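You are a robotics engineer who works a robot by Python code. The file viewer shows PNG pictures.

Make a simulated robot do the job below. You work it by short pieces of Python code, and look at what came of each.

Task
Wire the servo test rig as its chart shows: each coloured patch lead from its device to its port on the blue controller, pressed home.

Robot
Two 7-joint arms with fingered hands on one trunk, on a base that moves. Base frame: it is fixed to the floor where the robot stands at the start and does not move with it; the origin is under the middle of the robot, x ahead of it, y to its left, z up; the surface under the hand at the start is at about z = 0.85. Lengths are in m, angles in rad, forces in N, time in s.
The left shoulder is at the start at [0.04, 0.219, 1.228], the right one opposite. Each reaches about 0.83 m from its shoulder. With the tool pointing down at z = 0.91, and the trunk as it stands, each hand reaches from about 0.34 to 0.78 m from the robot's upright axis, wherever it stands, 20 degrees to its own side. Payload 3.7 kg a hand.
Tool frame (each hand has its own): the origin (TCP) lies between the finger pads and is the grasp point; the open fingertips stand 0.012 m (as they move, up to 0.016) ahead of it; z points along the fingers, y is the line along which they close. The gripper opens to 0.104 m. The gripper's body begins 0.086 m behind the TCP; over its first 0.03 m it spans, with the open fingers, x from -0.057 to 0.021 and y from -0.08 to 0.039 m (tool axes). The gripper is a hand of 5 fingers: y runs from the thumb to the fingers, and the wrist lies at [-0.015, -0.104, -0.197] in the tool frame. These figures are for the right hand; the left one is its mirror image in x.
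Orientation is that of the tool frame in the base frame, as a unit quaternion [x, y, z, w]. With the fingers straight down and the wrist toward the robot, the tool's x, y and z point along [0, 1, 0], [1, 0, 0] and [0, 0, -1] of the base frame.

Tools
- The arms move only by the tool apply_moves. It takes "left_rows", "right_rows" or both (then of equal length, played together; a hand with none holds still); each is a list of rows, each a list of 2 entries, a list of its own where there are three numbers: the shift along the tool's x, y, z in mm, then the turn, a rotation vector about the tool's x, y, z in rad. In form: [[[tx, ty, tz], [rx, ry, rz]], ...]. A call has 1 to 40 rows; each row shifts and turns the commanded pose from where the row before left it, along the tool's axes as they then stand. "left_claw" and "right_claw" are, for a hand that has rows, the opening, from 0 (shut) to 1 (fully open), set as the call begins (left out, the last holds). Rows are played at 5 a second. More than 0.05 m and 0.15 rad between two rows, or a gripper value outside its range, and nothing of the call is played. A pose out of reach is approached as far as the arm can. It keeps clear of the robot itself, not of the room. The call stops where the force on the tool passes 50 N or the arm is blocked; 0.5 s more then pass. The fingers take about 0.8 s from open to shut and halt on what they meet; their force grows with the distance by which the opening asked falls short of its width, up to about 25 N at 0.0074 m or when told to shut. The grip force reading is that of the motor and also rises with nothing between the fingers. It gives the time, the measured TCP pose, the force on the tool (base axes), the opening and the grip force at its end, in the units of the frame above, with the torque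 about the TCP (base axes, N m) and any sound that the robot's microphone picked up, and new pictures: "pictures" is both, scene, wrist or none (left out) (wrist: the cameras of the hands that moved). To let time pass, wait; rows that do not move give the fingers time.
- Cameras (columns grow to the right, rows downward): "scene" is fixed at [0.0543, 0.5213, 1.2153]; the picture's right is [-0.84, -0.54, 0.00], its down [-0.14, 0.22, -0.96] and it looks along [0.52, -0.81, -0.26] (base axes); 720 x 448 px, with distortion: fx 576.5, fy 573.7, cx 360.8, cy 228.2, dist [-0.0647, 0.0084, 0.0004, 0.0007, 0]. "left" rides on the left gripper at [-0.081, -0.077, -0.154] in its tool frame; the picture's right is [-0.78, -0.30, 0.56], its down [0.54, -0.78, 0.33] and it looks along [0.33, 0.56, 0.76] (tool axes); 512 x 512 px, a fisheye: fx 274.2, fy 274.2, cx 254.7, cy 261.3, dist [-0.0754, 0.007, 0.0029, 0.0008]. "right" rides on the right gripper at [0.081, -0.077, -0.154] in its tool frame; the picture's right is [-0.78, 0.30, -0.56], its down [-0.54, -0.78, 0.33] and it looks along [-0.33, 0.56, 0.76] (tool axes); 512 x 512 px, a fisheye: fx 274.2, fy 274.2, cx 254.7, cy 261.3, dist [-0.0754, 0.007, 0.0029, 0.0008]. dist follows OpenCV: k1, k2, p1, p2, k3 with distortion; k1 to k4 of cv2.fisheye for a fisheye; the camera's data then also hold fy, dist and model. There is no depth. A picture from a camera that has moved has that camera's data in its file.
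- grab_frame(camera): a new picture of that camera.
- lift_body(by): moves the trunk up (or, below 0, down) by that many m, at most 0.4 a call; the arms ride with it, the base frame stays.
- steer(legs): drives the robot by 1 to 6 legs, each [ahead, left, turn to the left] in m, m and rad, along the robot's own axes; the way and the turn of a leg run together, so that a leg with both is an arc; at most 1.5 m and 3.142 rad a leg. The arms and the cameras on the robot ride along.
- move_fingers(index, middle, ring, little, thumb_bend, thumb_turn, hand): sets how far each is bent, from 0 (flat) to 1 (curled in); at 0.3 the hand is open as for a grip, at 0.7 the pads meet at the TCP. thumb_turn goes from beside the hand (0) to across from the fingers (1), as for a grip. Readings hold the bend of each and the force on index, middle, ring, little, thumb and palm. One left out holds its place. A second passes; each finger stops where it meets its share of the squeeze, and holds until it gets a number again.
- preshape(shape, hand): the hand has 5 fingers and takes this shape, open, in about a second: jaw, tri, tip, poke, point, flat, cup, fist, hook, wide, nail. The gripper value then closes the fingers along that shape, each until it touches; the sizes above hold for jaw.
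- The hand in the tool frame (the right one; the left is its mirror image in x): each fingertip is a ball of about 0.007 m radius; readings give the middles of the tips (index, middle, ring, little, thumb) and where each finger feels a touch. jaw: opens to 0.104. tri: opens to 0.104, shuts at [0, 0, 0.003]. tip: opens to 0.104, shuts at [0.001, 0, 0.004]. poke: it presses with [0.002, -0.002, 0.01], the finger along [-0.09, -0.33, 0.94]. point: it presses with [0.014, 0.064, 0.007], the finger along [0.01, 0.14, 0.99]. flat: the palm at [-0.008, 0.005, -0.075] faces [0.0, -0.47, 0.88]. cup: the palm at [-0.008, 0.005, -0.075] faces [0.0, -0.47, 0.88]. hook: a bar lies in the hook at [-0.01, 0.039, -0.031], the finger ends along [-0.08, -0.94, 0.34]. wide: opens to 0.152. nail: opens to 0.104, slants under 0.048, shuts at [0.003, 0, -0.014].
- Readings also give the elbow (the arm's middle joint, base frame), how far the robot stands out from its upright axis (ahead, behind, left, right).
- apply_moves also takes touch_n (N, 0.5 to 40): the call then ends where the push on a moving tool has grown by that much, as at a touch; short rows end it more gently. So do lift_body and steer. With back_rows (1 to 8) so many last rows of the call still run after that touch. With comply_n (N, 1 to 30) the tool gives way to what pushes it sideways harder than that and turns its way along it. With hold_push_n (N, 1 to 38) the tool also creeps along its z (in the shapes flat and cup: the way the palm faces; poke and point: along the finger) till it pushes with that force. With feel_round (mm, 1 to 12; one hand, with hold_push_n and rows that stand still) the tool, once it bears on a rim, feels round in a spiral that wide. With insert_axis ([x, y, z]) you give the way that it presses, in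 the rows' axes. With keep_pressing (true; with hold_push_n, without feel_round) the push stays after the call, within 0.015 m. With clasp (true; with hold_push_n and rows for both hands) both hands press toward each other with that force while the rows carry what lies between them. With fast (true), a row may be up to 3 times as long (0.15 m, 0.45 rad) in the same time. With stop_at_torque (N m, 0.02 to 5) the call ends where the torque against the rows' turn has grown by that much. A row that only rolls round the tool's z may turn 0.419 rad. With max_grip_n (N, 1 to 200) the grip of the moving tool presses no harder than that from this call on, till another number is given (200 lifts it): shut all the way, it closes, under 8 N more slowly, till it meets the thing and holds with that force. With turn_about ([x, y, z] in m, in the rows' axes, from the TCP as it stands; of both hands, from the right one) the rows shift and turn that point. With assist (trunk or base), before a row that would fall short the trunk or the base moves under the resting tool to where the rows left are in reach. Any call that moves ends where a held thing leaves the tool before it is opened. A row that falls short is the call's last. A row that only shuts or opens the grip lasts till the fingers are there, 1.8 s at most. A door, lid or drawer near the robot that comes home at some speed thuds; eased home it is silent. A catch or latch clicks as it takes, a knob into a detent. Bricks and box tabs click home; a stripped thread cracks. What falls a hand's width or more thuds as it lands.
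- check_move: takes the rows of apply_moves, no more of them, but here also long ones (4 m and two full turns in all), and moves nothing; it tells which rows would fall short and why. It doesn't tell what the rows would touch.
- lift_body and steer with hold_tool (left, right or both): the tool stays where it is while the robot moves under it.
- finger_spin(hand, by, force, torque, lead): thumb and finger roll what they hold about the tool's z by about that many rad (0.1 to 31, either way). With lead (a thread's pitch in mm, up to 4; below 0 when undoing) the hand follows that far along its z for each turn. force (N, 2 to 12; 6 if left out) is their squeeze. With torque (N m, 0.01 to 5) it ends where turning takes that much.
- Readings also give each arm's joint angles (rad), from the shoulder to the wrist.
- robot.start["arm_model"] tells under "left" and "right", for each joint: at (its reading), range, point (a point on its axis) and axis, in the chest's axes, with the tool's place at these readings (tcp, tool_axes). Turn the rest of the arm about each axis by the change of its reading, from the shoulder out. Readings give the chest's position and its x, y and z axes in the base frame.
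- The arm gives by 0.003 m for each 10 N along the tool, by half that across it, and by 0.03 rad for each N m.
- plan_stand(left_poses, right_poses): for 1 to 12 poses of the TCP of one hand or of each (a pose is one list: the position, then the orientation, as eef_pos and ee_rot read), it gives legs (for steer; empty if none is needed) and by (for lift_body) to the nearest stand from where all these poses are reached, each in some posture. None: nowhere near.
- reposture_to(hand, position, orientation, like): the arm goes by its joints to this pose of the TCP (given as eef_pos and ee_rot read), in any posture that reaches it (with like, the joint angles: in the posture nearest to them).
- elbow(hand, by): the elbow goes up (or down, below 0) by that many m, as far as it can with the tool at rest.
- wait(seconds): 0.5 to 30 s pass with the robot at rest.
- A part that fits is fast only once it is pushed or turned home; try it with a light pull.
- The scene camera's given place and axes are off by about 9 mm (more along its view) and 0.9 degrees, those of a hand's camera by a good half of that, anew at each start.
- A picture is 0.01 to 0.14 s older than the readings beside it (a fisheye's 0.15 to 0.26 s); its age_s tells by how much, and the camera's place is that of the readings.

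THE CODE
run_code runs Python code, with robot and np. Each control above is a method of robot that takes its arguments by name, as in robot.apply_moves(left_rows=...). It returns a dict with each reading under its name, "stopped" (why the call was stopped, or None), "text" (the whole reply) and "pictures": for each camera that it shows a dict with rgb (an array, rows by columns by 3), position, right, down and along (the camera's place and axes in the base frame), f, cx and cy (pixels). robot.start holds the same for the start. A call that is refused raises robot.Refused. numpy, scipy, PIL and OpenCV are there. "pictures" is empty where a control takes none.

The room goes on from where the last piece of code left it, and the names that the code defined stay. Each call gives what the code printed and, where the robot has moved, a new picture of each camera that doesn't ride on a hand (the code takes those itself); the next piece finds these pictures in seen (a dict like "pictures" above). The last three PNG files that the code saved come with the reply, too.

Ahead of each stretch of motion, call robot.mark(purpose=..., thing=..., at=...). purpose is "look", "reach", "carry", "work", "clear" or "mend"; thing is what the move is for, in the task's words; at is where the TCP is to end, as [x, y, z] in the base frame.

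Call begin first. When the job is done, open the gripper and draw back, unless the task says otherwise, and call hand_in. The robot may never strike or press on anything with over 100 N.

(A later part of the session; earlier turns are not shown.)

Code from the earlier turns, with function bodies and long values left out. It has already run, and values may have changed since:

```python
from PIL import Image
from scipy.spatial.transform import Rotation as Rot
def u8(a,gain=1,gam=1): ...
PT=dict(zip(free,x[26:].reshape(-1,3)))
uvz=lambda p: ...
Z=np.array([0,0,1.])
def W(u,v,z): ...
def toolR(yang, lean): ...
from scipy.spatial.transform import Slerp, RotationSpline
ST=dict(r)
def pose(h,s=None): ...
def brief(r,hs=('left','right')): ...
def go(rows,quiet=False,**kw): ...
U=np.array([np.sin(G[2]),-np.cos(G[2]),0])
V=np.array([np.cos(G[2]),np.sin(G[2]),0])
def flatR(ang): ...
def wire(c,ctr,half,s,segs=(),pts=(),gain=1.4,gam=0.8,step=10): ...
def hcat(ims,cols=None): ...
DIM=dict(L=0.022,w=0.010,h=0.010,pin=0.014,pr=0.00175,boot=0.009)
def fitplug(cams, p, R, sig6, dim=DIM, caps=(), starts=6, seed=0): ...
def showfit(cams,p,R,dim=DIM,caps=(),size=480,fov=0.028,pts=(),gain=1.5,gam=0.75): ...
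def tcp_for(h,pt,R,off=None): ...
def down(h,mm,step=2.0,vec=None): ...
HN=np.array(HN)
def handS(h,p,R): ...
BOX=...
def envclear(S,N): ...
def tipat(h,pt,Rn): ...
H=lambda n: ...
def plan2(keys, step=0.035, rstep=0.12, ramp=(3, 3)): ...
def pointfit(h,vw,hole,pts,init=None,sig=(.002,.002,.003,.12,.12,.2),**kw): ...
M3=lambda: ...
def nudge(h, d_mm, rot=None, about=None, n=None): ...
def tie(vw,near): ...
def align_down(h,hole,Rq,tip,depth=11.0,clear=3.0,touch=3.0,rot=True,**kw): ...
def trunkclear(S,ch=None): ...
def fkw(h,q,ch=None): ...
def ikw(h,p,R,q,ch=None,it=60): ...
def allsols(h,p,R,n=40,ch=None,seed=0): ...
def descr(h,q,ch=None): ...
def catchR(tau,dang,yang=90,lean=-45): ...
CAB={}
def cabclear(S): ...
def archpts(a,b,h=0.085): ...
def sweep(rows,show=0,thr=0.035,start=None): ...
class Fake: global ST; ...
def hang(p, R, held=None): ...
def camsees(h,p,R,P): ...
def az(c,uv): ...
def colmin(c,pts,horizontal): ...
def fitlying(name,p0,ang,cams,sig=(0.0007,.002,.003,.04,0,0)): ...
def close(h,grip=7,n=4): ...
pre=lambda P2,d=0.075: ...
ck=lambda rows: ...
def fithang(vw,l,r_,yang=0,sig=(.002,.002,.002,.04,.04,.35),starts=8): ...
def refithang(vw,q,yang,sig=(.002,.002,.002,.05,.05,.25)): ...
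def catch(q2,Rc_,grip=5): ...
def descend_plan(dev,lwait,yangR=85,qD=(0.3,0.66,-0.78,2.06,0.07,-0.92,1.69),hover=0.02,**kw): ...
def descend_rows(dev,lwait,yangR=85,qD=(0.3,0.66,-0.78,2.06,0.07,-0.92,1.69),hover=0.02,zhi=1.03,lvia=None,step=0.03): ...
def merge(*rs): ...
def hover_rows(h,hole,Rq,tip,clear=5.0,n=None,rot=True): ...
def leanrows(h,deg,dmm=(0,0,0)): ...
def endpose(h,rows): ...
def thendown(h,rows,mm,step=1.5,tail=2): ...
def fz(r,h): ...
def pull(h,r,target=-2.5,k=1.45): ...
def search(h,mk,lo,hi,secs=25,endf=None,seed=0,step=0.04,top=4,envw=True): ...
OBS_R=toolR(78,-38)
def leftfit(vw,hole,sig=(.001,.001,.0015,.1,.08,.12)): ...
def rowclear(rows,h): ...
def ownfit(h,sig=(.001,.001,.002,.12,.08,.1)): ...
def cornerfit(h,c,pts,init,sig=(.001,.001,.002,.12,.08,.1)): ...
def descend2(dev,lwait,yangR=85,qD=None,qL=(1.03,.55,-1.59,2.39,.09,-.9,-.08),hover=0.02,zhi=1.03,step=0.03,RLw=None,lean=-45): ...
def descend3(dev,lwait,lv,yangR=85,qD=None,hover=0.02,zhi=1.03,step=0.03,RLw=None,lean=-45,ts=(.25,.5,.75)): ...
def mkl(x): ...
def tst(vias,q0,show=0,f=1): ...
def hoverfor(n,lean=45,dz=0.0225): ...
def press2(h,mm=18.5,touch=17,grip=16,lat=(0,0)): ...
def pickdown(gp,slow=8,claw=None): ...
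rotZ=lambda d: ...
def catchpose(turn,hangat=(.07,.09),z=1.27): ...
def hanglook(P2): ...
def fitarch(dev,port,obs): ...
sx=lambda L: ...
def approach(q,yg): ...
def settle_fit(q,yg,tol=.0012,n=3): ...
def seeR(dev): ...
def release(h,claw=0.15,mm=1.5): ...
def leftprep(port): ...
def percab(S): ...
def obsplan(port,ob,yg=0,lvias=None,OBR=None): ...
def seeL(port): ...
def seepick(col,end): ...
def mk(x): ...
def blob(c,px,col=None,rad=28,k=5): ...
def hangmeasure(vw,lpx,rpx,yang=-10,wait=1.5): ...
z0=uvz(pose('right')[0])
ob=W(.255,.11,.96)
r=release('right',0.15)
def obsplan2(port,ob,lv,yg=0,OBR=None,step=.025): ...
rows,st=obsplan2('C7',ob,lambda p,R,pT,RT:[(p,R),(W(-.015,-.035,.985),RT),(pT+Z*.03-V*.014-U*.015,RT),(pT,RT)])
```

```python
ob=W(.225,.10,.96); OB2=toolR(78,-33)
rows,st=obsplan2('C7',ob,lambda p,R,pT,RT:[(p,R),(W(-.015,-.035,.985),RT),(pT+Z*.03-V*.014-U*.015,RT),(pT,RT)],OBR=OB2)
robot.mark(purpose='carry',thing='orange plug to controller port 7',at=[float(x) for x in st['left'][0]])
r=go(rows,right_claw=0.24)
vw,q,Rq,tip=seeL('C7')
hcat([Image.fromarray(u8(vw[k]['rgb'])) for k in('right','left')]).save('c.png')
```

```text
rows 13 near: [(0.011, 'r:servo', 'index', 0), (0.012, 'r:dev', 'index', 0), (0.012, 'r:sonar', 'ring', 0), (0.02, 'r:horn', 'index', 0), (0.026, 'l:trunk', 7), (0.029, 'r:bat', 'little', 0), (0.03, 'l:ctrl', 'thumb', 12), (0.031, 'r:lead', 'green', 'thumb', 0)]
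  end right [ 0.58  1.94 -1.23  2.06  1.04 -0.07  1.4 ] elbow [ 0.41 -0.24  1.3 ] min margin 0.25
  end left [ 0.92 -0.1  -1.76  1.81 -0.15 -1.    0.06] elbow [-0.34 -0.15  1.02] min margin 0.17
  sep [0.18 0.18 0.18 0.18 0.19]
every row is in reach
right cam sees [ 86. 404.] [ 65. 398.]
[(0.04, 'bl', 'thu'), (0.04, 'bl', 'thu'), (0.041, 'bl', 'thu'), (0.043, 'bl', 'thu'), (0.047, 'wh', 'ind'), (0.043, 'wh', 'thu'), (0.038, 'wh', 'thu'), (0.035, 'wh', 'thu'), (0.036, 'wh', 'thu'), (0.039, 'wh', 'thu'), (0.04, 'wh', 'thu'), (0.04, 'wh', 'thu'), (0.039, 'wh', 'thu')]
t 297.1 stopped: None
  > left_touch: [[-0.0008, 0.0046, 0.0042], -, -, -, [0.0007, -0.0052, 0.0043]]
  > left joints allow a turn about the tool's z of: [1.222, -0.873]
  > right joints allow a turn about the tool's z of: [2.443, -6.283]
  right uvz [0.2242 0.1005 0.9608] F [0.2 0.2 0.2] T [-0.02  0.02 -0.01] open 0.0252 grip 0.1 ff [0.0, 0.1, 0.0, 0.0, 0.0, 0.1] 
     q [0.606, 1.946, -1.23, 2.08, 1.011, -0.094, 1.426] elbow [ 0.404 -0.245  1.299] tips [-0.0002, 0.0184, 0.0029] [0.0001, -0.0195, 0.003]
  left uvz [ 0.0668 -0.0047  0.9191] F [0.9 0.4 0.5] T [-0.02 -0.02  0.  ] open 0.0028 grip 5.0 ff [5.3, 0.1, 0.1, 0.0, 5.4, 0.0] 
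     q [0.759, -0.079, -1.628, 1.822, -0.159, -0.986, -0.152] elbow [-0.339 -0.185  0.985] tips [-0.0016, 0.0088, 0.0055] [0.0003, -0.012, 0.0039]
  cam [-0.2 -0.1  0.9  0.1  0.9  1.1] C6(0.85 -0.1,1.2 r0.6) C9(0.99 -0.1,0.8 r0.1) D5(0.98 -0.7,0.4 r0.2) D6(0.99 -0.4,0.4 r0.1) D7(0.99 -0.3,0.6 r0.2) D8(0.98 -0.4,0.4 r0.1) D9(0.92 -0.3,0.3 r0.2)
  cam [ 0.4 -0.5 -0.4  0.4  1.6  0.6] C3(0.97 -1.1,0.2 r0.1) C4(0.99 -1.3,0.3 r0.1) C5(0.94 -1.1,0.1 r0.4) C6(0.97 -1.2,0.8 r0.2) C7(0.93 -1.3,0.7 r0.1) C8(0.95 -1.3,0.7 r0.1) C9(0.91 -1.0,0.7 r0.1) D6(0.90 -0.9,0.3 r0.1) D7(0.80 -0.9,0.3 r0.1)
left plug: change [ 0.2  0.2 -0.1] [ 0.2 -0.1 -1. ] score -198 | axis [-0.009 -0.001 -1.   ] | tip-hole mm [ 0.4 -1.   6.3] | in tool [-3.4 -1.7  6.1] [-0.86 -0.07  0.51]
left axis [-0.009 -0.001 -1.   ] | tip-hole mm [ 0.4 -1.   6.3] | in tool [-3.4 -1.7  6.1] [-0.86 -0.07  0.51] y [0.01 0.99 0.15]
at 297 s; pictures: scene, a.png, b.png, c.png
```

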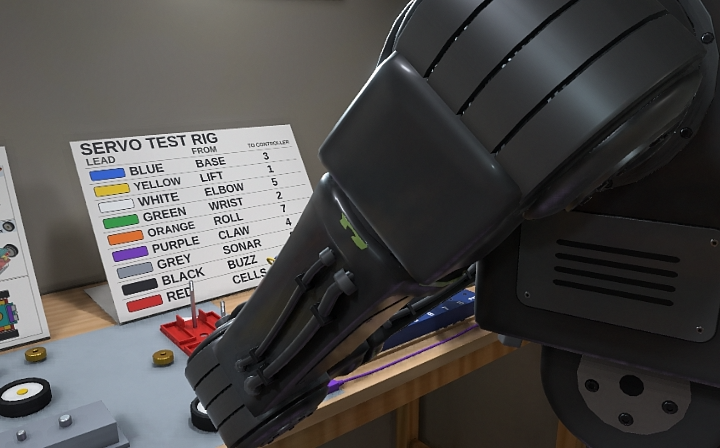

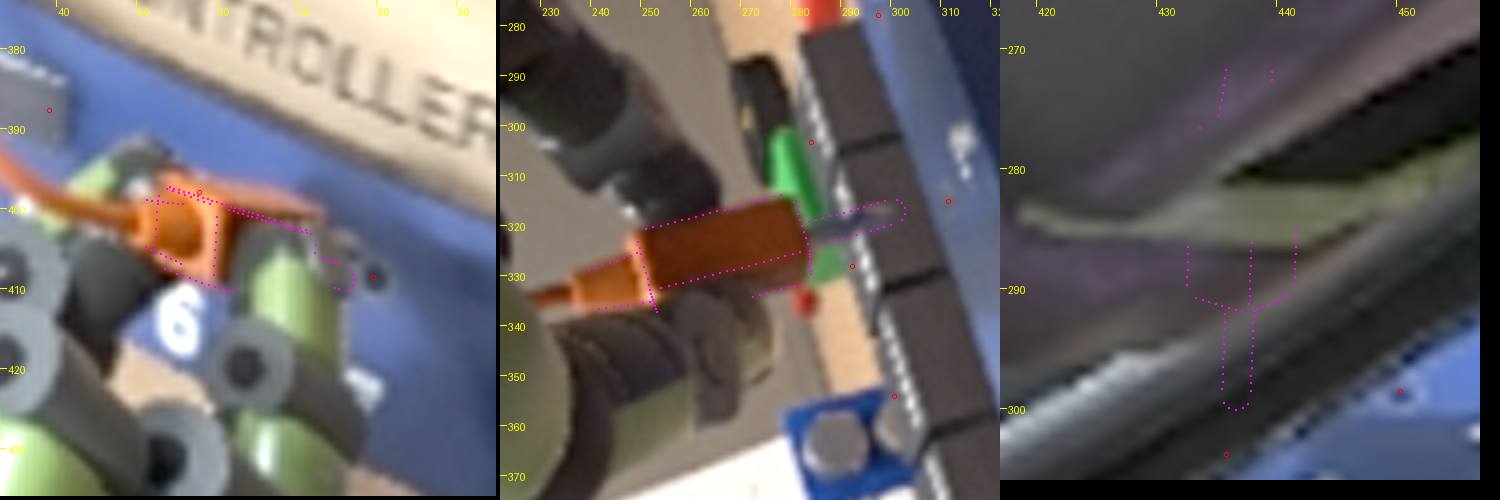

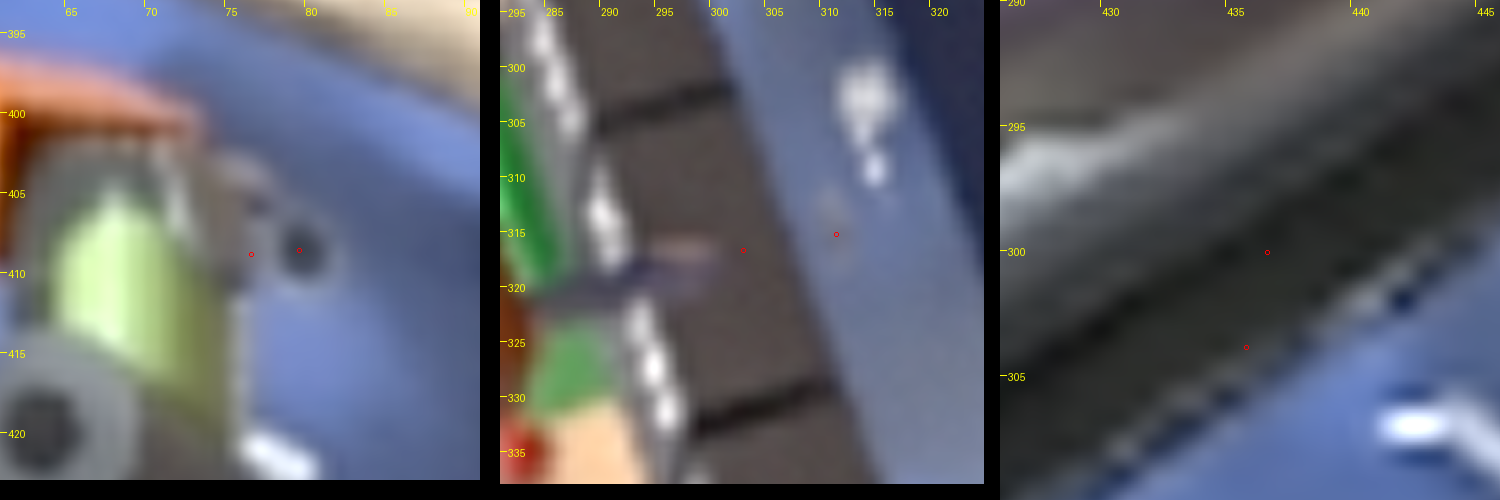

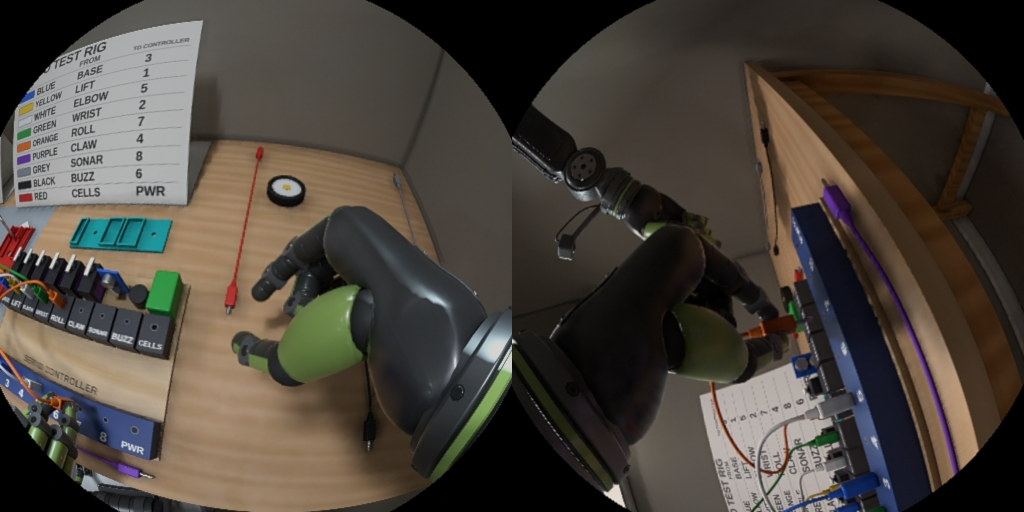

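```python
q,Rq,tip=pointfit('left',vw,'C7',[('left','tip',(299.7,317.8),.45),('left','neck',(283.2,321.5),.6),('right','tip',(76.3,405.8),.45),('right',(1,1,1),(73,401),.6),('right',(1,1,-1),(60.5,398.5),.9),('right',(1,-1,-1),(53.5,396.3),.9)],sig=(.002,.0015,.002,.05,.08,.05),save='c.png')
robot.mark(purpose='work',thing='orange plug into controller port 7',at=[float(x) for x in pose('left')[0]-Z*.022])
vwP=vw
r=align_down('left','C7',Rq,tip,depth=8,rot=False)
vw,q,Rq,tip=seeL('C7')
```

```text
resid [('l', 'tip', [(0.2), (0.2)]), ('l', 'neck', [(-1.1), (1.3)]), ('r', 'tip', [(0.7), (0.3)]), ('r', (1, 1, 1), [(0.3), (0.3)]), ('r', (1, 1, -1), [(0.1), (0.1)]), ('r', (1, -1, -1), [(-0.1), (0.0)])]
left axis [ 0.005  0.057 -0.998] | tip-hole mm [1.4 2.4 6.4] | in tool [-2.4 -1.   7.7] [-0.82 -0.05  0.56] y [0.04 0.99 0.15]
t 299.5 stopped: stopped in row 9 (left hand): the force on the tool changed by as much as was asked; the commanded pose now lies on the row's line, as far along as the tool got
  > left_touch: [[-0.0015, 0.0059, 0.0042], -, -, -, [-0.0003, -0.0058, 0.0032]]
  > left joints allow a turn about the tool's z of: [1.222, -0.873]
  > stopped in row 9 (left hand): the force on the tool changed by as much as was asked; the commanded pose now lies on the row's line, as far along as the tool got
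  left uvz [ 0.0672 -0.0065  0.9109] F [-0.2 -0.2  0.2] T [ 0.02 -0.02  0.  ] open 0.0061 grip 5.0 ff [5.6, 0.0, 0.0, 0.0, 5.6, 0.0] 
     q [0.688, -0.072, -1.597, 1.812, -0.185, -0.962, -0.211] elbow [-0.337 -0.203  0.972] tips [-0.0013, 0.0109, 0.0043] [-0.0001, -0.0104, 0.0035]
tip now (by arm) mm [ 2.5 -0.2 -1.8]
  cam [-1.4 -0.2  0.7  0.5  0.   0.8] C5(0.80 0.3,0.8 r0.3) C9(0.99 1.3,1.2 r0.1) D5(0.99 0.3,0.7 r0.2) D6(0.99 0.7,0.7 r0.1) D7(0.99 0.7,0.7 r0.0) D8(0.98 0.8,0.7 r0.1) D9(0.92 1.3,0.7 r0.2)
  cam [ 1.3 -1.   0.2  1.2  1.8  0.5] C3(0.97 -2.4,1.8 r0.1) C4(0.99 -2.6,1.8 r0.2) C5(0.93 -2.4,1.7 r0.3) C6(0.97 -2.4,2.2 r0.2) C7(0.89 -2.3,2.7 r0.8) C8(0.94 -2.6,1.2 r0.7) C9(0.92 -2.1,1.6 r0.1) D6(0.80 -1.6,1.7 r0.4)
left plug: change [-0.8  1.  -0.7] [2.4 0.2 2.5] score -187 | axis [-0.036  0.054 -0.998] | tip-hole mm [ 1.8 -0.8 -1.4] | in tool [-2.2  0.2  6.8] [-0.82 -0.09  0.56]
left axis [-0.036  0.054 -0.998] | tip-hole mm [ 1.8 -0.8 -1.4] | in tool [-2.2  0.2  6.8] [-0.82 -0.09  0.56] y [-0.02  0.99  0.14]
at 299 s; pictures: scene, c.png, a.png, b.png
```

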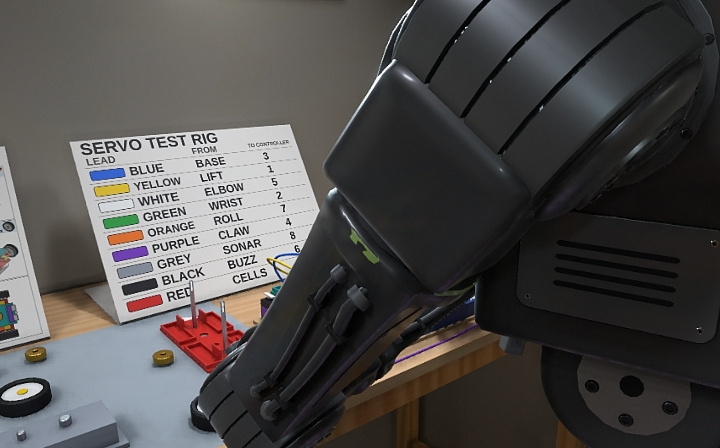

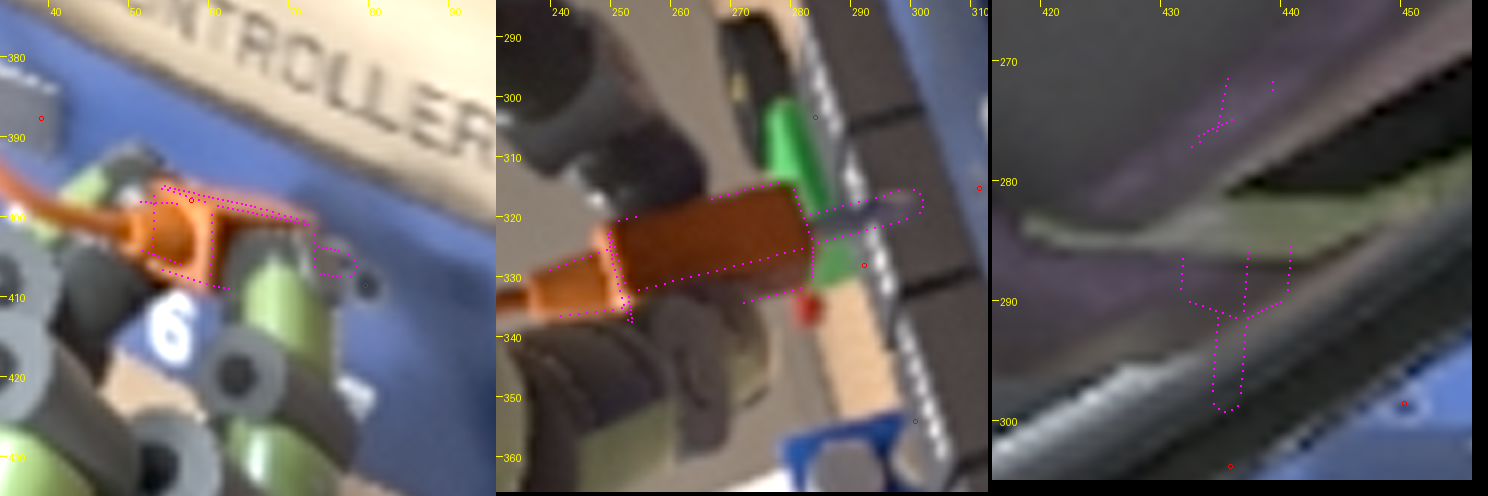

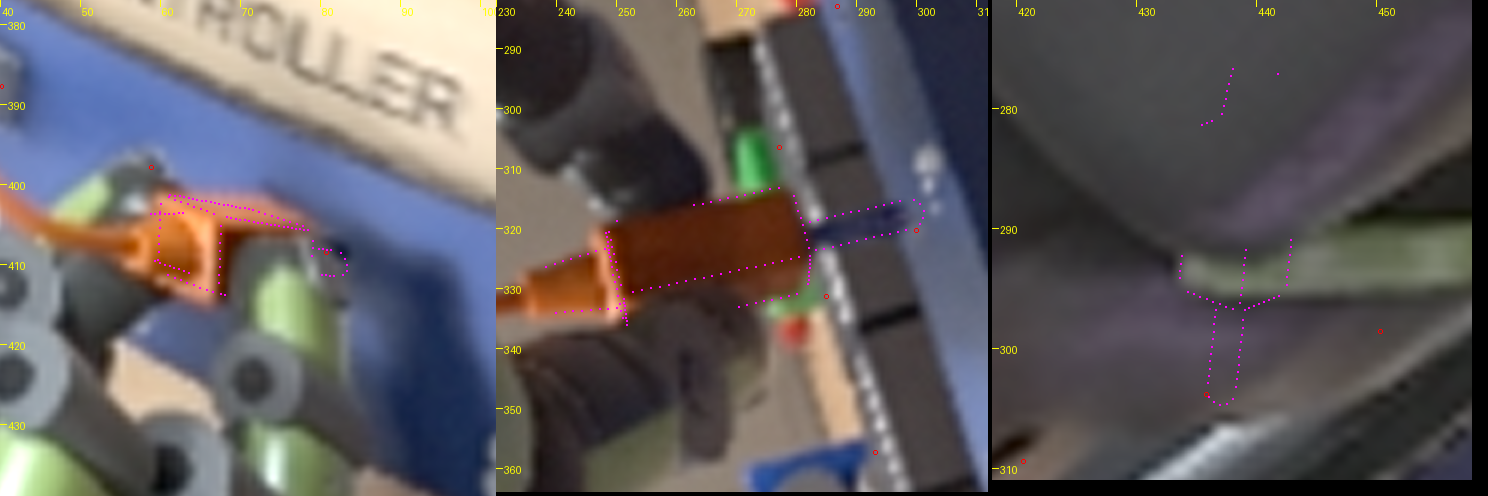

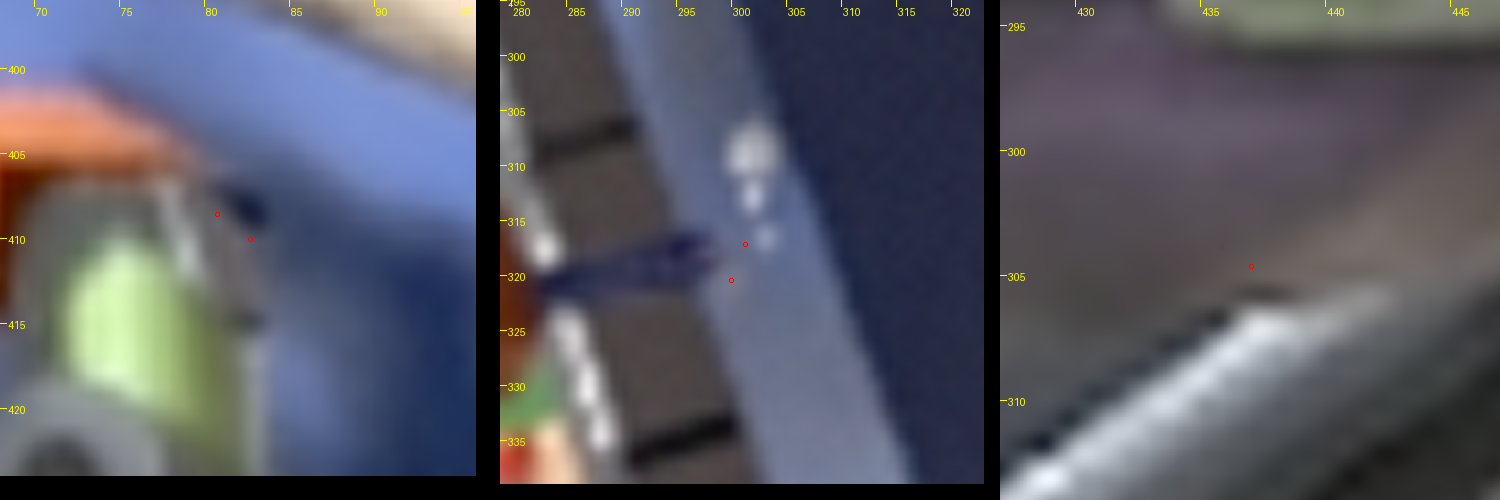

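```python
tip=H('C7')+M3().T@np.array([1.8,-0.3,0.0])/1000
r=align_down('left','C7',Rq,tip,depth=7.5,rot=False)
vw,q,Rq,tip=seeL('C7')
```

```text
t 301.0 stopped: stopped in row 5 (left hand): the force on the tool changed by as much as was asked; the commanded pose now lies on the row's line, as far along as the tool got
  > left_touch: [[-0.0014, 0.0066, 0.0048], -, -, -, [-0.0006, -0.0051, 0.0032]]
  > left joints allow a turn about the tool's z of: [1.222, -0.873]
  > stopped in row 5 (left hand): the force on the tool changed by as much as was asked; the commanded pose now lies on the row's line, as far along as the tool got
  left uvz [ 0.0639 -0.0061  0.9113] F [ 0.3 -0.4  2.1] T [ 0.03 -0.   -0.01] open 0.0039 grip 5.2 ff [5.8, 0.1, 0.0, 0.0, 5.2, 0.0] 
     q [0.693, -0.065, -1.592, 1.815, -0.18, -0.956, -0.213] elbow [-0.337 -0.2    0.972] tips [-0.0003, 0.0096, 0.0047] [-0.0017, -0.0112, 0.003]
tip now (by arm) mm [-0.   0.1 -0.3]
  cam [-1.4 -0.2  0.6  0.4 -0.2  0.4] C5(0.75 0.6,-2.3 r3.2) C9(0.99 1.4,1.1 r0.1) D5(0.98 0.3,0.6 r0.2) D6(0.99 0.7,0.6 r0.0) D7(0.99 0.8,0.6 r0.0) D8(0.98 0.9,0.6 r0.1) D9(0.92 1.6,0.7 r0.5)
  cam [ 0.1 -0.5 -0.   0.5  0.9  0.7] C3(0.97 -0.3,0.7 r0.2) C4(0.99 -0.5,0.7 r0.1) C5(0.94 -0.3,0.3 r0.5) C6(0.93 -0.4,1.3 r0.4) C7(0.82 -0.4,1.2 r0.3) C8(0.96 -0.6,0.6 r0.3) C9(0.83 -0.1,1.8 r1.0) D6(0.81 -0.3,0.3 r0.3) D7(0.77 -0.3,0.8 r0.2) D9(0.80 -0.6,0.2 r0.5)
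left plug: change [-0.4  0.1  0.2] [-5.7 -1.6 -1.4] score -181 | axis [ 0.067  0.039 -0.997] | tip-hole mm [ 2.1 -0.1 -1.2] | in tool [-2.6  0.3  6.6] [-0.84  0.01  0.55]
left axis [ 0.067  0.039 -0.997] | tip-hole mm [ 2.1 -0.1 -1.2] | in tool [-2.6  0.3  6.6] [-0.84  0.01  0.55] y [0.08 0.99 0.1 ]
at 301 s; pictures: scene, a.png, b.png
```

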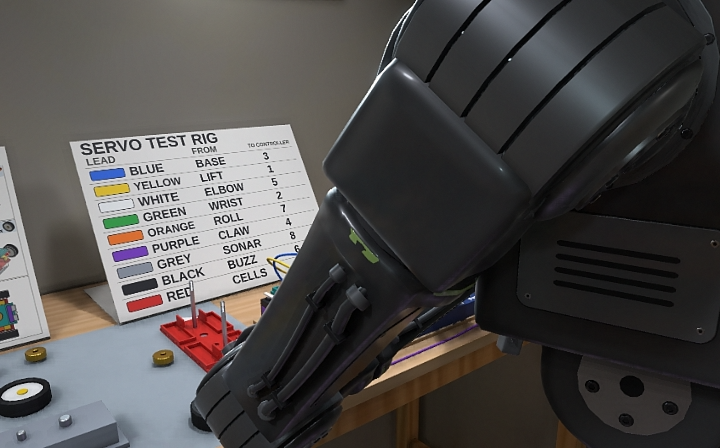

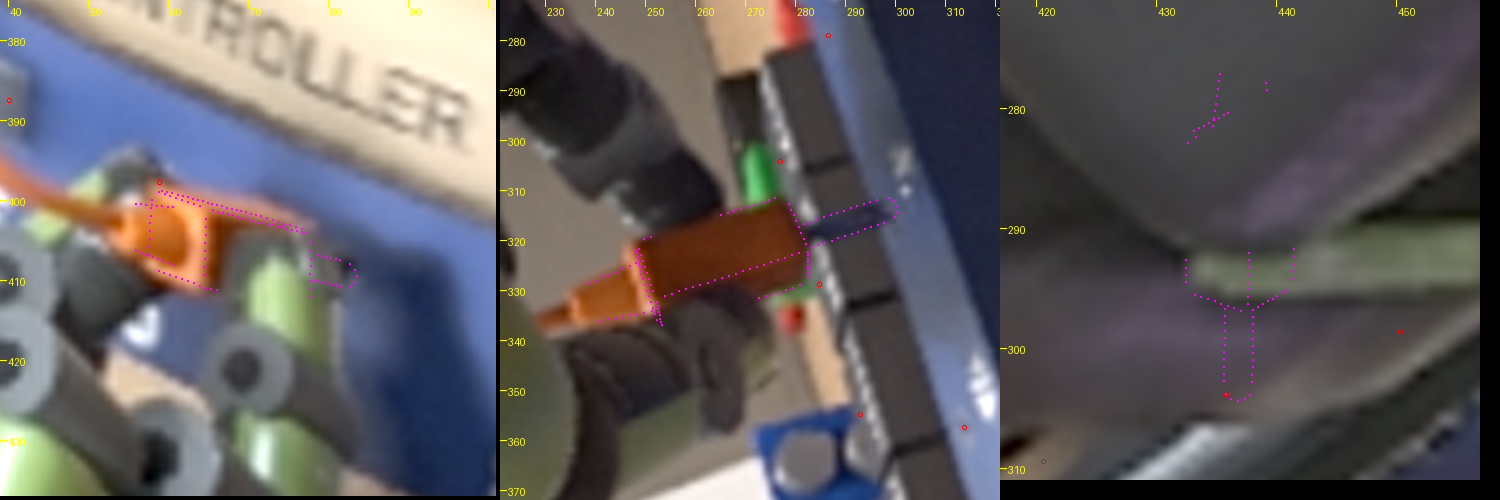

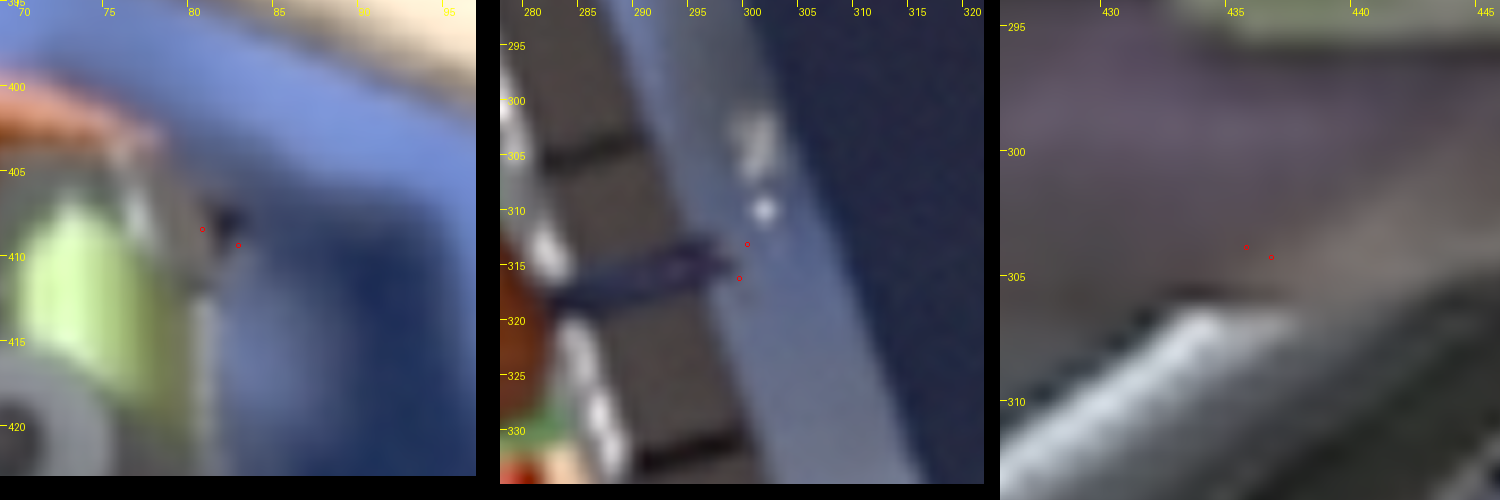

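```python
r=go(nudge('left',(0,0,2.5),n=2),quiet=True)
vw,q,Rq,tip=seeL('C7')
```

```text
cam [-1.4 -0.2  0.7  0.3 -0.   1.1] C9(0.99 1.4,1.2 r0.1) D5(0.99 0.3,0.7 r0.2) D6(0.99 0.7,0.7 r0.1) D7(0.99 0.8,0.7 r0.0) D8(0.98 0.8,0.7 r0.1) D9(0.92 1.3,0.8 r0.1)
  cam [ 0.  -0.4 -1.3  0.5  0.4  0.7] C3(0.97 -0.6,-0.6 r0.2) C4(0.99 -0.8,-0.7 r0.1) C5(0.95 -0.6,-0.7 r0.4) C6(0.93 -0.6,0.4 r0.3) C7(0.89 -0.6,0.6 r0.2) C8(0.88 -1.2,-0.8 r1.6) C9(0.89 -0.0,1.6 r0.9) D6(0.86 -0.5,-0.7 r0.7) D7(0.81 -0.3,-0.2 r0.3) D9(0.76 0.2,1.3 r1.0)
left plug: change [ 0.1 -0.5  0.8] [ 1.4  0.7 -2.7] score -194 | axis [ 0.04   0.045 -0.998] | tip-hole mm [1.3 0.5 0.1] | in tool [-3.2 -0.2  7.1] [-0.83 -0.02  0.56]
left axis [ 0.04   0.045 -0.998] | tip-hole mm [1.3 0.5 0.1] | in tool [-3.2 -0.2  7.1] [-0.83 -0.02  0.56] y [0.08 0.98 0.15]
at 302 s; pictures: scene, a.png, b.png
```

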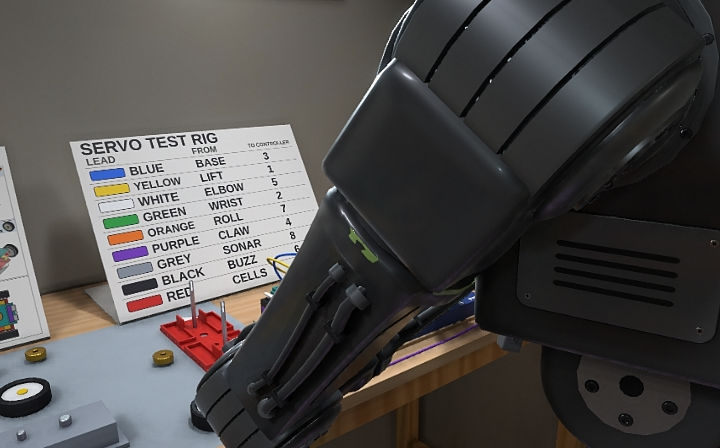

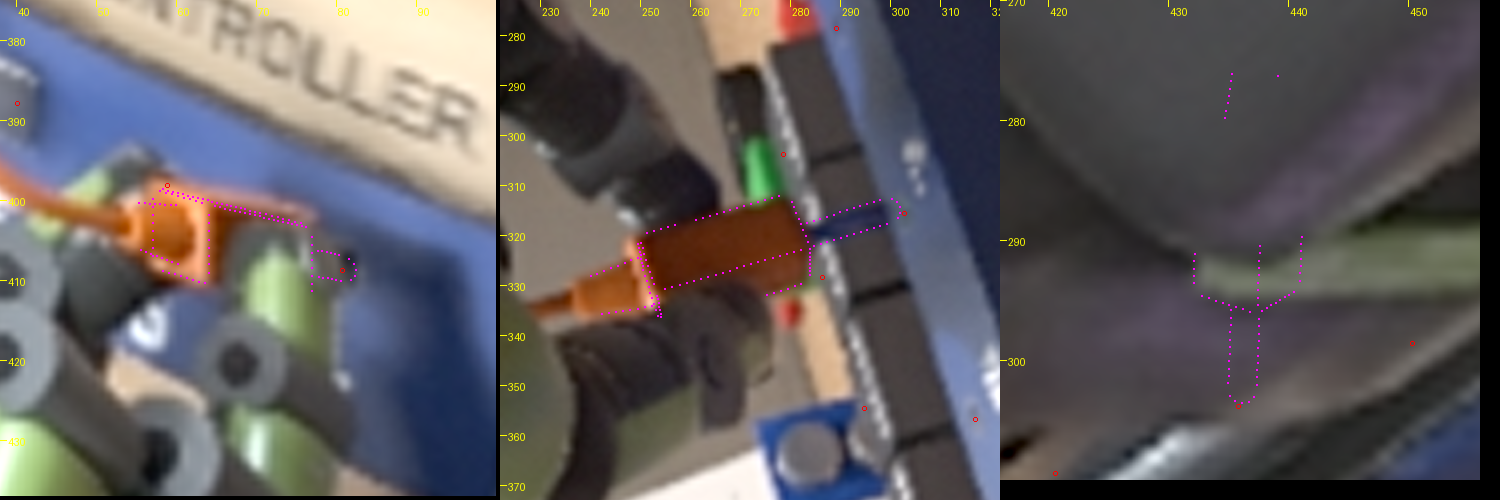

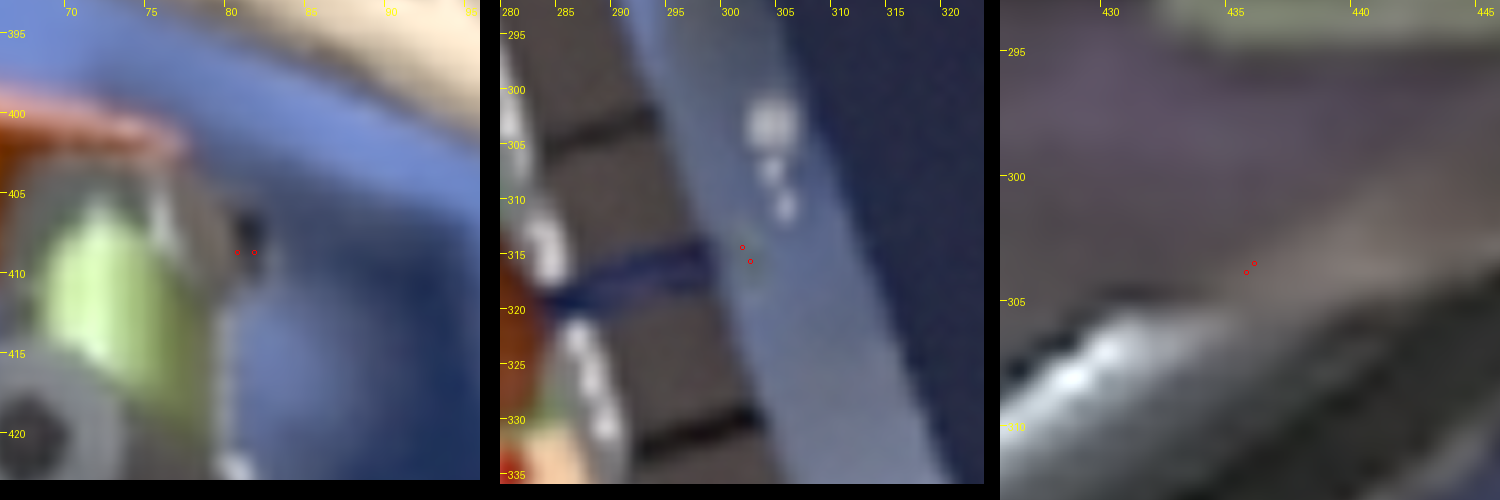

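```python
tip=H('C7')+M3().T@np.array([1.0,1.0,1.0])/1000
r=align_down('left','C7',Rq,tip,depth=7.5,rot=False)
vw,q,Rq,tip=seeL('C7')
```

```text
t 304.4 stopped: stopped in row 9 (left hand): the force on the tool changed by as much as was asked; the commanded pose now lies on the row's line, as far along as the tool got
  > left_touch: [[-0.002, 0.0046, 0.004], -, -, -, [0.0003, -0.0059, 0.0031]]
  > left joints allow a turn about the tool's z of: [1.222, -0.873]
  > stopped in row 9 (left hand): the force on the tool changed by as much as was asked; the commanded pose now lies on the row's line, as far along as the tool got
  left uvz [ 0.0631 -0.007   0.9076] F [ 0.7 -0.4  1.6] T [-0.01 -0.04  0.01] open 0.0043 grip 4.7 ff [5.9, 0.0, 0.0, 0.1, 5.1, 0.0] 
     q [0.684, -0.059, -1.595, 1.817, -0.19, -0.955, -0.213] elbow [-0.337 -0.204  0.968] tips [-0.0022, 0.0101, 0.0043] [-0.0008, -0.0123, 0.0028]
tip now (by arm) mm [-0.5 -2.1 -3.9]
  cam [-1.4 -0.3  0.7  0.3  0.1  0.7] C5(0.80 0.3,-0.2 r1.2) C8(0.76 1.7,1.2 r0.7) C9(0.99 1.3,1.2 r0.1) D5(0.99 0.3,0.7 r0.2) D6(0.99 0.6,0.7 r0.0) D7(0.99 0.7,0.8 r0.0) D8(0.98 0.8,0.7 r0.1) D9(0.92 1.2,0.8 r0.1)
  cam [ 0.8 -1.4 -0.3  1.2  1.6  0.8] C3(0.97 -1.7,1.7 r0.3) C4(0.99 -2.0,1.7 r0.1) C5(0.93 -1.9,1.3 r0.8) C6(0.93 -1.8,2.8 r0.5) C7(0.91 -1.8,2.7 r0.3) C8(0.95 -1.8,1.8 r0.6) C9(0.89 -1.1,3.2 r1.1) D6(0.83 -1.2,1.2 r0.2) D9(0.76 -1.3,1.3 r0.3)
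left plug: change [-0.1 -0.3 -0.3] [ 2.6 -1.6  3.5] score -172 | axis [-0.001  0.011 -1.   ] | tip-hole mm [-1.2 -2.8 -4.9] | in tool [-3.  -0.4  6.8] [-0.85 -0.06  0.53]
left axis [-0.001  0.011 -1.   ] | tip-hole mm [-1.2 -2.8 -4.9] | in tool [-3.  -0.4  6.8] [-0.85 -0.06  0.53] y [0.01 0.99 0.13]
at 305 s; pictures: scene, a.png, b.png
```

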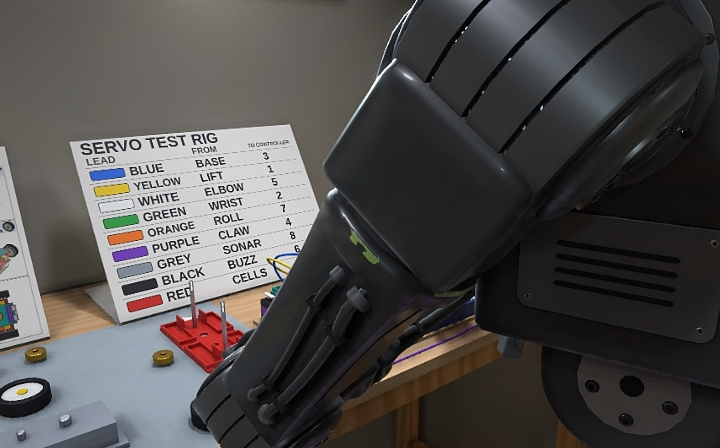

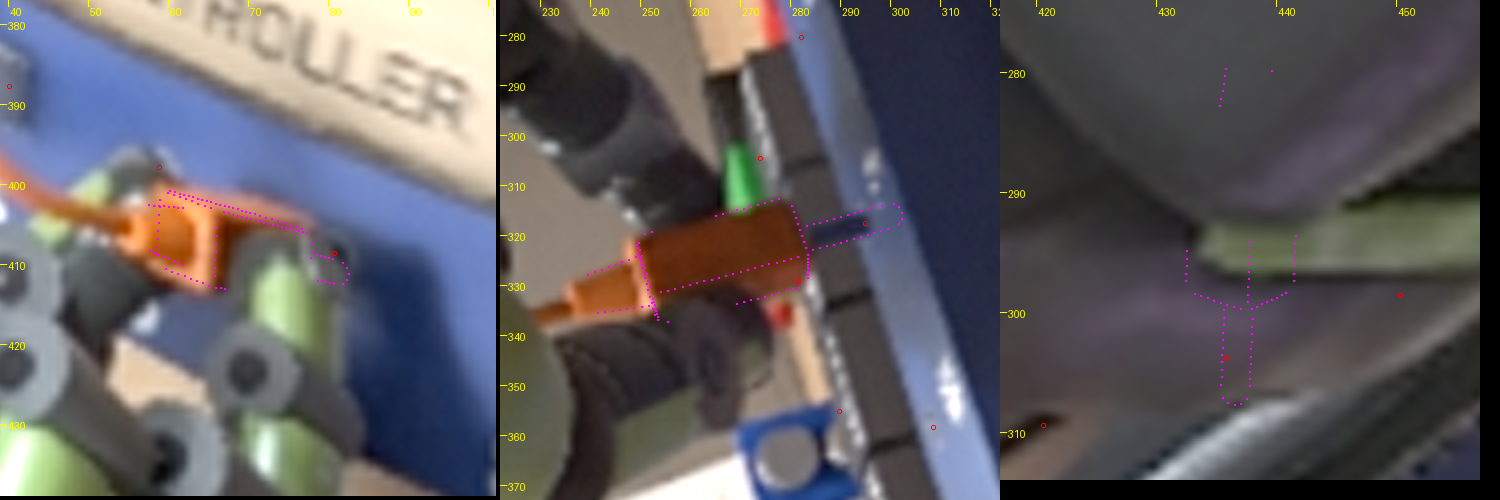

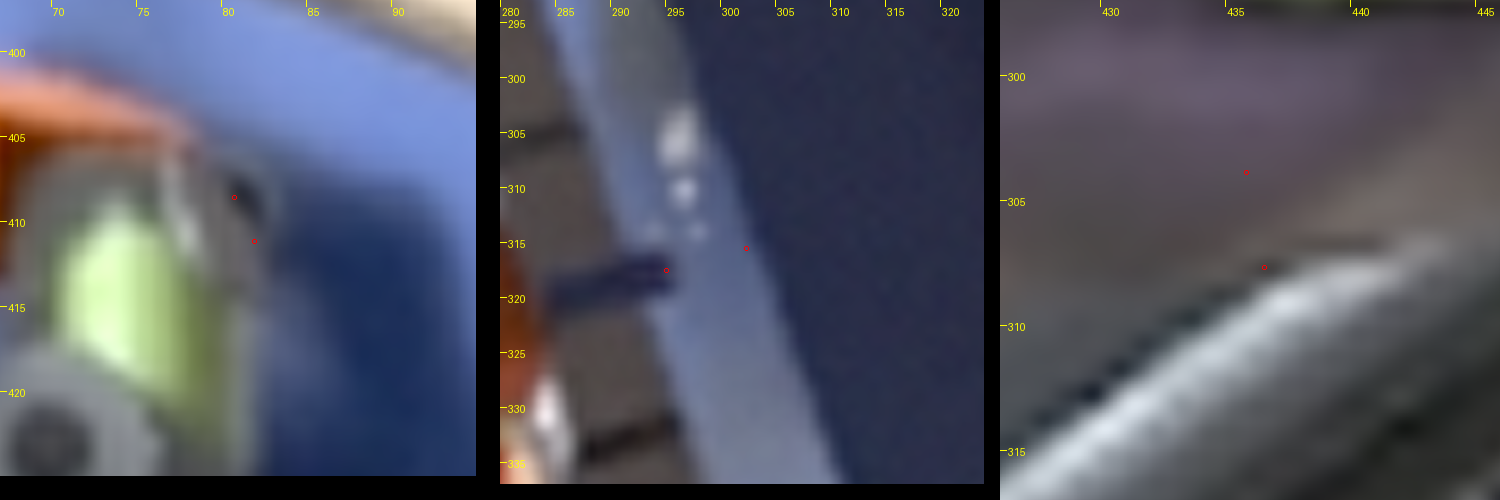

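```python
r=press2('left',18.5,17,16,(.2,1.0))
if 'snap' in r['text']: r=pull('left',r,k=1.3)
cs=[vwP['right'],vwP['left']]
qp,Rp,e,s=fitplug(cs,W(.119,-.052,.8552),flatR(0),(.0007,.002,.003,.06,0,0),DIM,starts=6); print(uvz(qp),np.degrees(np.arctan2(Rp[:,2]@V,Rp[:,2]@U)),s)
c=vwP['right']; B=BOX['ctrl']; cn_=lambda u,v,z:W(u,v,z)
segs=[(W(.05,B[2],.88),W(B[1],B[2],.88)),(W(B[1],B[2],.88),W(B[1],B[3],.88)),(W(B[1],B[2],.88),W(B[1],B[2],.85)),(W(.1,-.075,.85),W(.2,-.075,.85))]
hcat(showfit(cs,qp,Rp,DIM,size=500,fov=.03)+[wire(c,W(.13,-.035,.865),45,6,segs=segs),wire(vwP['left'],W(.13,-.035,.865),45,6,segs=segs)],2).save('a.png')
```

```text
t 308.1 stopped: None
  > left_mean force: [-0.05, -1.61, 11.04]
  > left_touch: [[-0.0026, 0.0054, 0.004], -, -, -, [-0.0003, -0.006, 0.0025]]
  > right_mean force: [0.05, -0.23, -0.05]
  > left joints allow a turn about the tool's z of: [1.222, -0.873]
  > heard: snap
  left uvz [ 0.0657 -0.0051  0.8961] F [ 1.   0.7 12.2] T [ 0.02 -0.1  -0.03] open 0.0047 grip 16.0 ff [16.7, 0.0, 0.0, 0.1, 15.4, 0.0] 
     q [0.66, -0.054, -1.602, 1.778, -0.229, -0.902, -0.199] elbow [-0.339 -0.209  0.966] tips [-0.0023, 0.0088, 0.0039] [0.0013, -0.0113, 0.0028]
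went [  3.6   1.1 -12.4]
  from 11.0 N up 10.4: force [1.12, -2.87, -0.73] rose 2.1 []
  from -0.7 N up 1.4: force [0.71, -2.95, -2.73] rose 2.6 []
[ 0.1183 -0.0523  0.855 ] -0.9695758270049704 -372.4253269407663
at 311 s; pictures: scene, a.png
```

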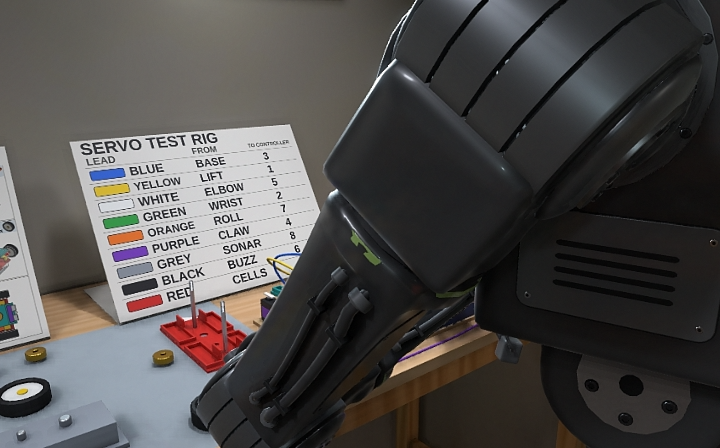

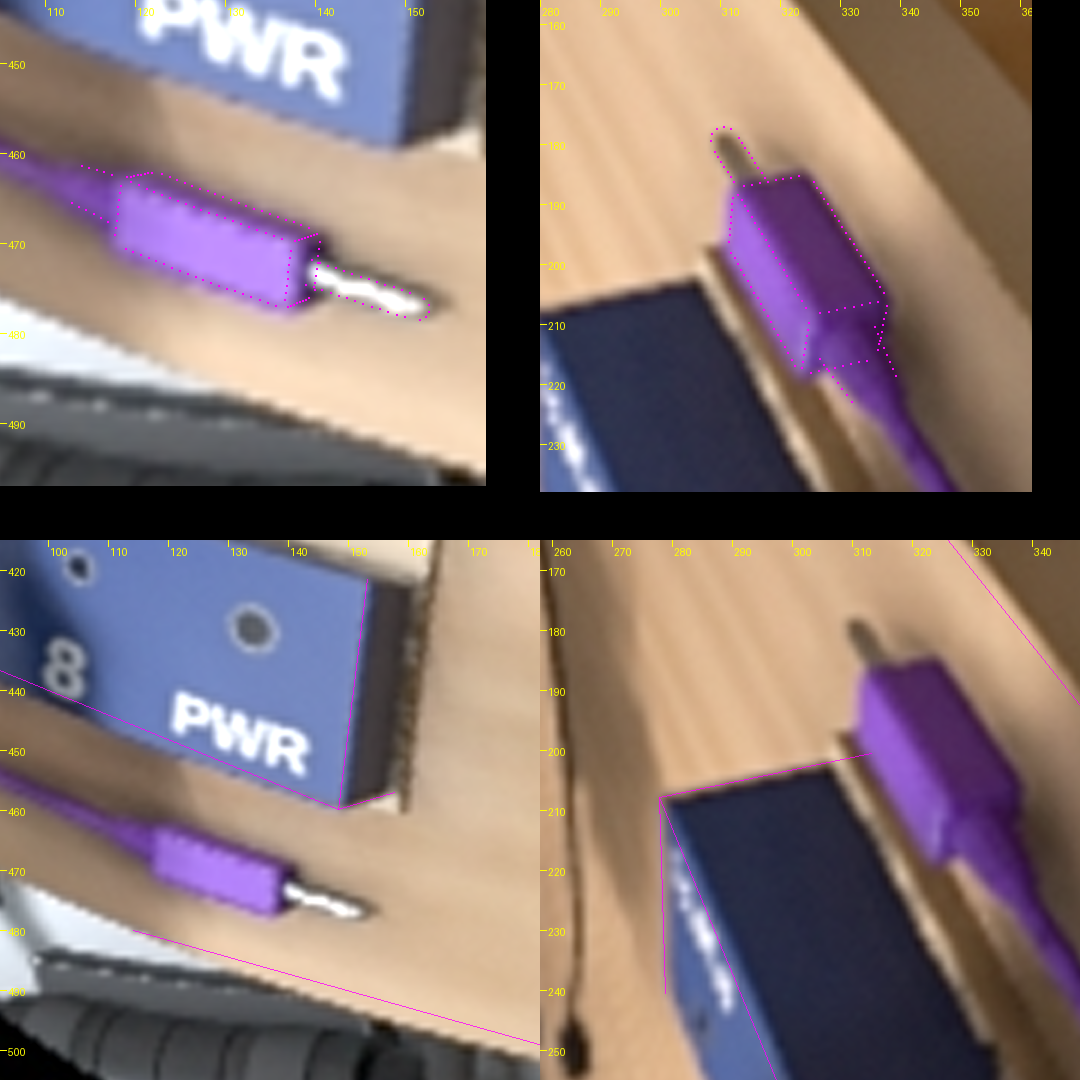

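```python
robot.mark(purpose='clear',thing='orange plug in controller port 7',at=[float(x) for x in W(-.05,-.02,1.06)])
r=release('left',0.15,2.0); brief(r,['left'])
CAB['orange']=CAB['white']+U*.0642
class FakeBase:
    def __init__(s,du,dv,dz=0): s.d=du*U+dv*V+dz*Z
    def __enter__(s):
        global ST; s.old=ST; ST=dict(ST)
        for k in('chest position','left_eef_pos','right_eef_pos'): ST[k]=list(np.array(ST[k])+s.d)
    def __exit__(s,*a):
        global ST; ST=s.old
PT['purpleB']=qp
for du,dv in((0,-.09),(0,-.13),(.02,-.11)):
    with FakeBase(du,dv):
        R_=toolR(113,45); p_=tcp_for('right',W(.117,-.0523,.857),R_,np.array([0,0,.004])); print(du,dv,envclear(handS('right',p_,R_),HN)[:2])
        for s_ in sorted(allsols('right',p_,R_,n=30),key=lambda q:q[1])[::2]: print('   ',descr('right',s_))
```

```text
t 311.6 stopped: None
  > left joints allow a turn about the tool's z of: [1.222, -0.873]
  left uvz [ 0.0633 -0.0044  0.8991] F [ 0.6 -0.5  0.1] T [ 0.03 -0.03 -0.03] open 0.0165 grip 0.1 ff [0.1, 0.1, 0.0, 0.0, 0.0, 0.0] 
     q [0.668, -0.054, -1.597, 1.791, -0.206, -0.925, -0.209] elbow [-0.339 -0.207  0.965] tips [-0.002, 0.0148, 0.0042] [-0.0025, -0.0162, 0.003]
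0 -0.09 [(0.001, 'ctrl', 'index'), (0.001, 'table', 'index')]
    [-0.35 -0.36  0.13  2.35 -0.58 -0.98 -0.72] elbow [ 0.02 -0.48  0.93] margin 0.04 clear (0.155, 'table') trunk -0.01
    [-0.36  0.01 -0.07  2.35 -0.62 -1.22 -0.34] elbow [ 0.13 -0.46  0.91] margin 0.17 clear (0.155, 'table') trunk 0.05
    [-0.22  0.57 -0.42  2.35  2.63  1.56 -2.96] elbow [ 0.27 -0.36  0.94] margin 0.04 clear (0.155, 'table') trunk 0.09
    [ 0.33  0.98 -1.11  2.35 -0.26 -1.79  0.74] elbow [ 0.33 -0.23  1.04] margin 0.17 clear (0.13, 'wall') trunk 0.10
0 -0.13 [(0.001, 'ctrl', 'index'), (0.001, 'table', 'index')]
    [-0.2  -0.34  0.19  2.25 -0.56 -1.02 -0.75] elbow [ 0.02 -0.48  0.92] margin 0.06 clear (0.155, 'table') trunk 0.00
    [-0.23  0.01 -0.02  2.25 -0.57 -1.23 -0.4 ] elbow [ 0.12 -0.46  0.9 ] margin 0.26 clear (0.155, 'table') trunk 0.06
    [-0.1   0.59 -0.41  2.25  2.72  1.54 -2.97] elbow [ 0.27 -0.37  0.94] margin 0.03 clear (0.155, 'table') trunk 0.12
    [ 0.42  0.99 -1.11  2.25 -0.16 -1.71  0.72] elbow [ 0.32 -0.25  1.04] margin 0.26 clear (0.134, 'wall') trunk 0.14
0.02 -0.11 [(0.001, 'ctrl', 'index'), (0.001, 'table', 'index')]
    [-0.28 -0.34  0.08  2.28  2.48  1.03  2.48] elbow [ 0.04 -0.48  0.92] margin 0.06 clear (0.155, 'table') trunk -0.00
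    [-0.27 -0.03 -0.1   2.28 -0.66 -1.24 -0.36] elbow [ 0.13 -0.46  0.9 ] margin 0.23 clear (0.155, 'table') trunk 0.05
    [-0.1   0.54 -0.48  2.28  2.64  1.59 -2.97] elbow [ 0.27 -0.36  0.94] margin 0.03 clear (0.155, 'table') trunk 0.10
    [ 0.17  0.81 -0.84  2.28  2.81  1.74 -2.64] elbow [ 0.32 -0.28  0.99] margin 0.06 clear (0.138, 'wall') trunk 0.11
at 312 s; pictures: scene
```

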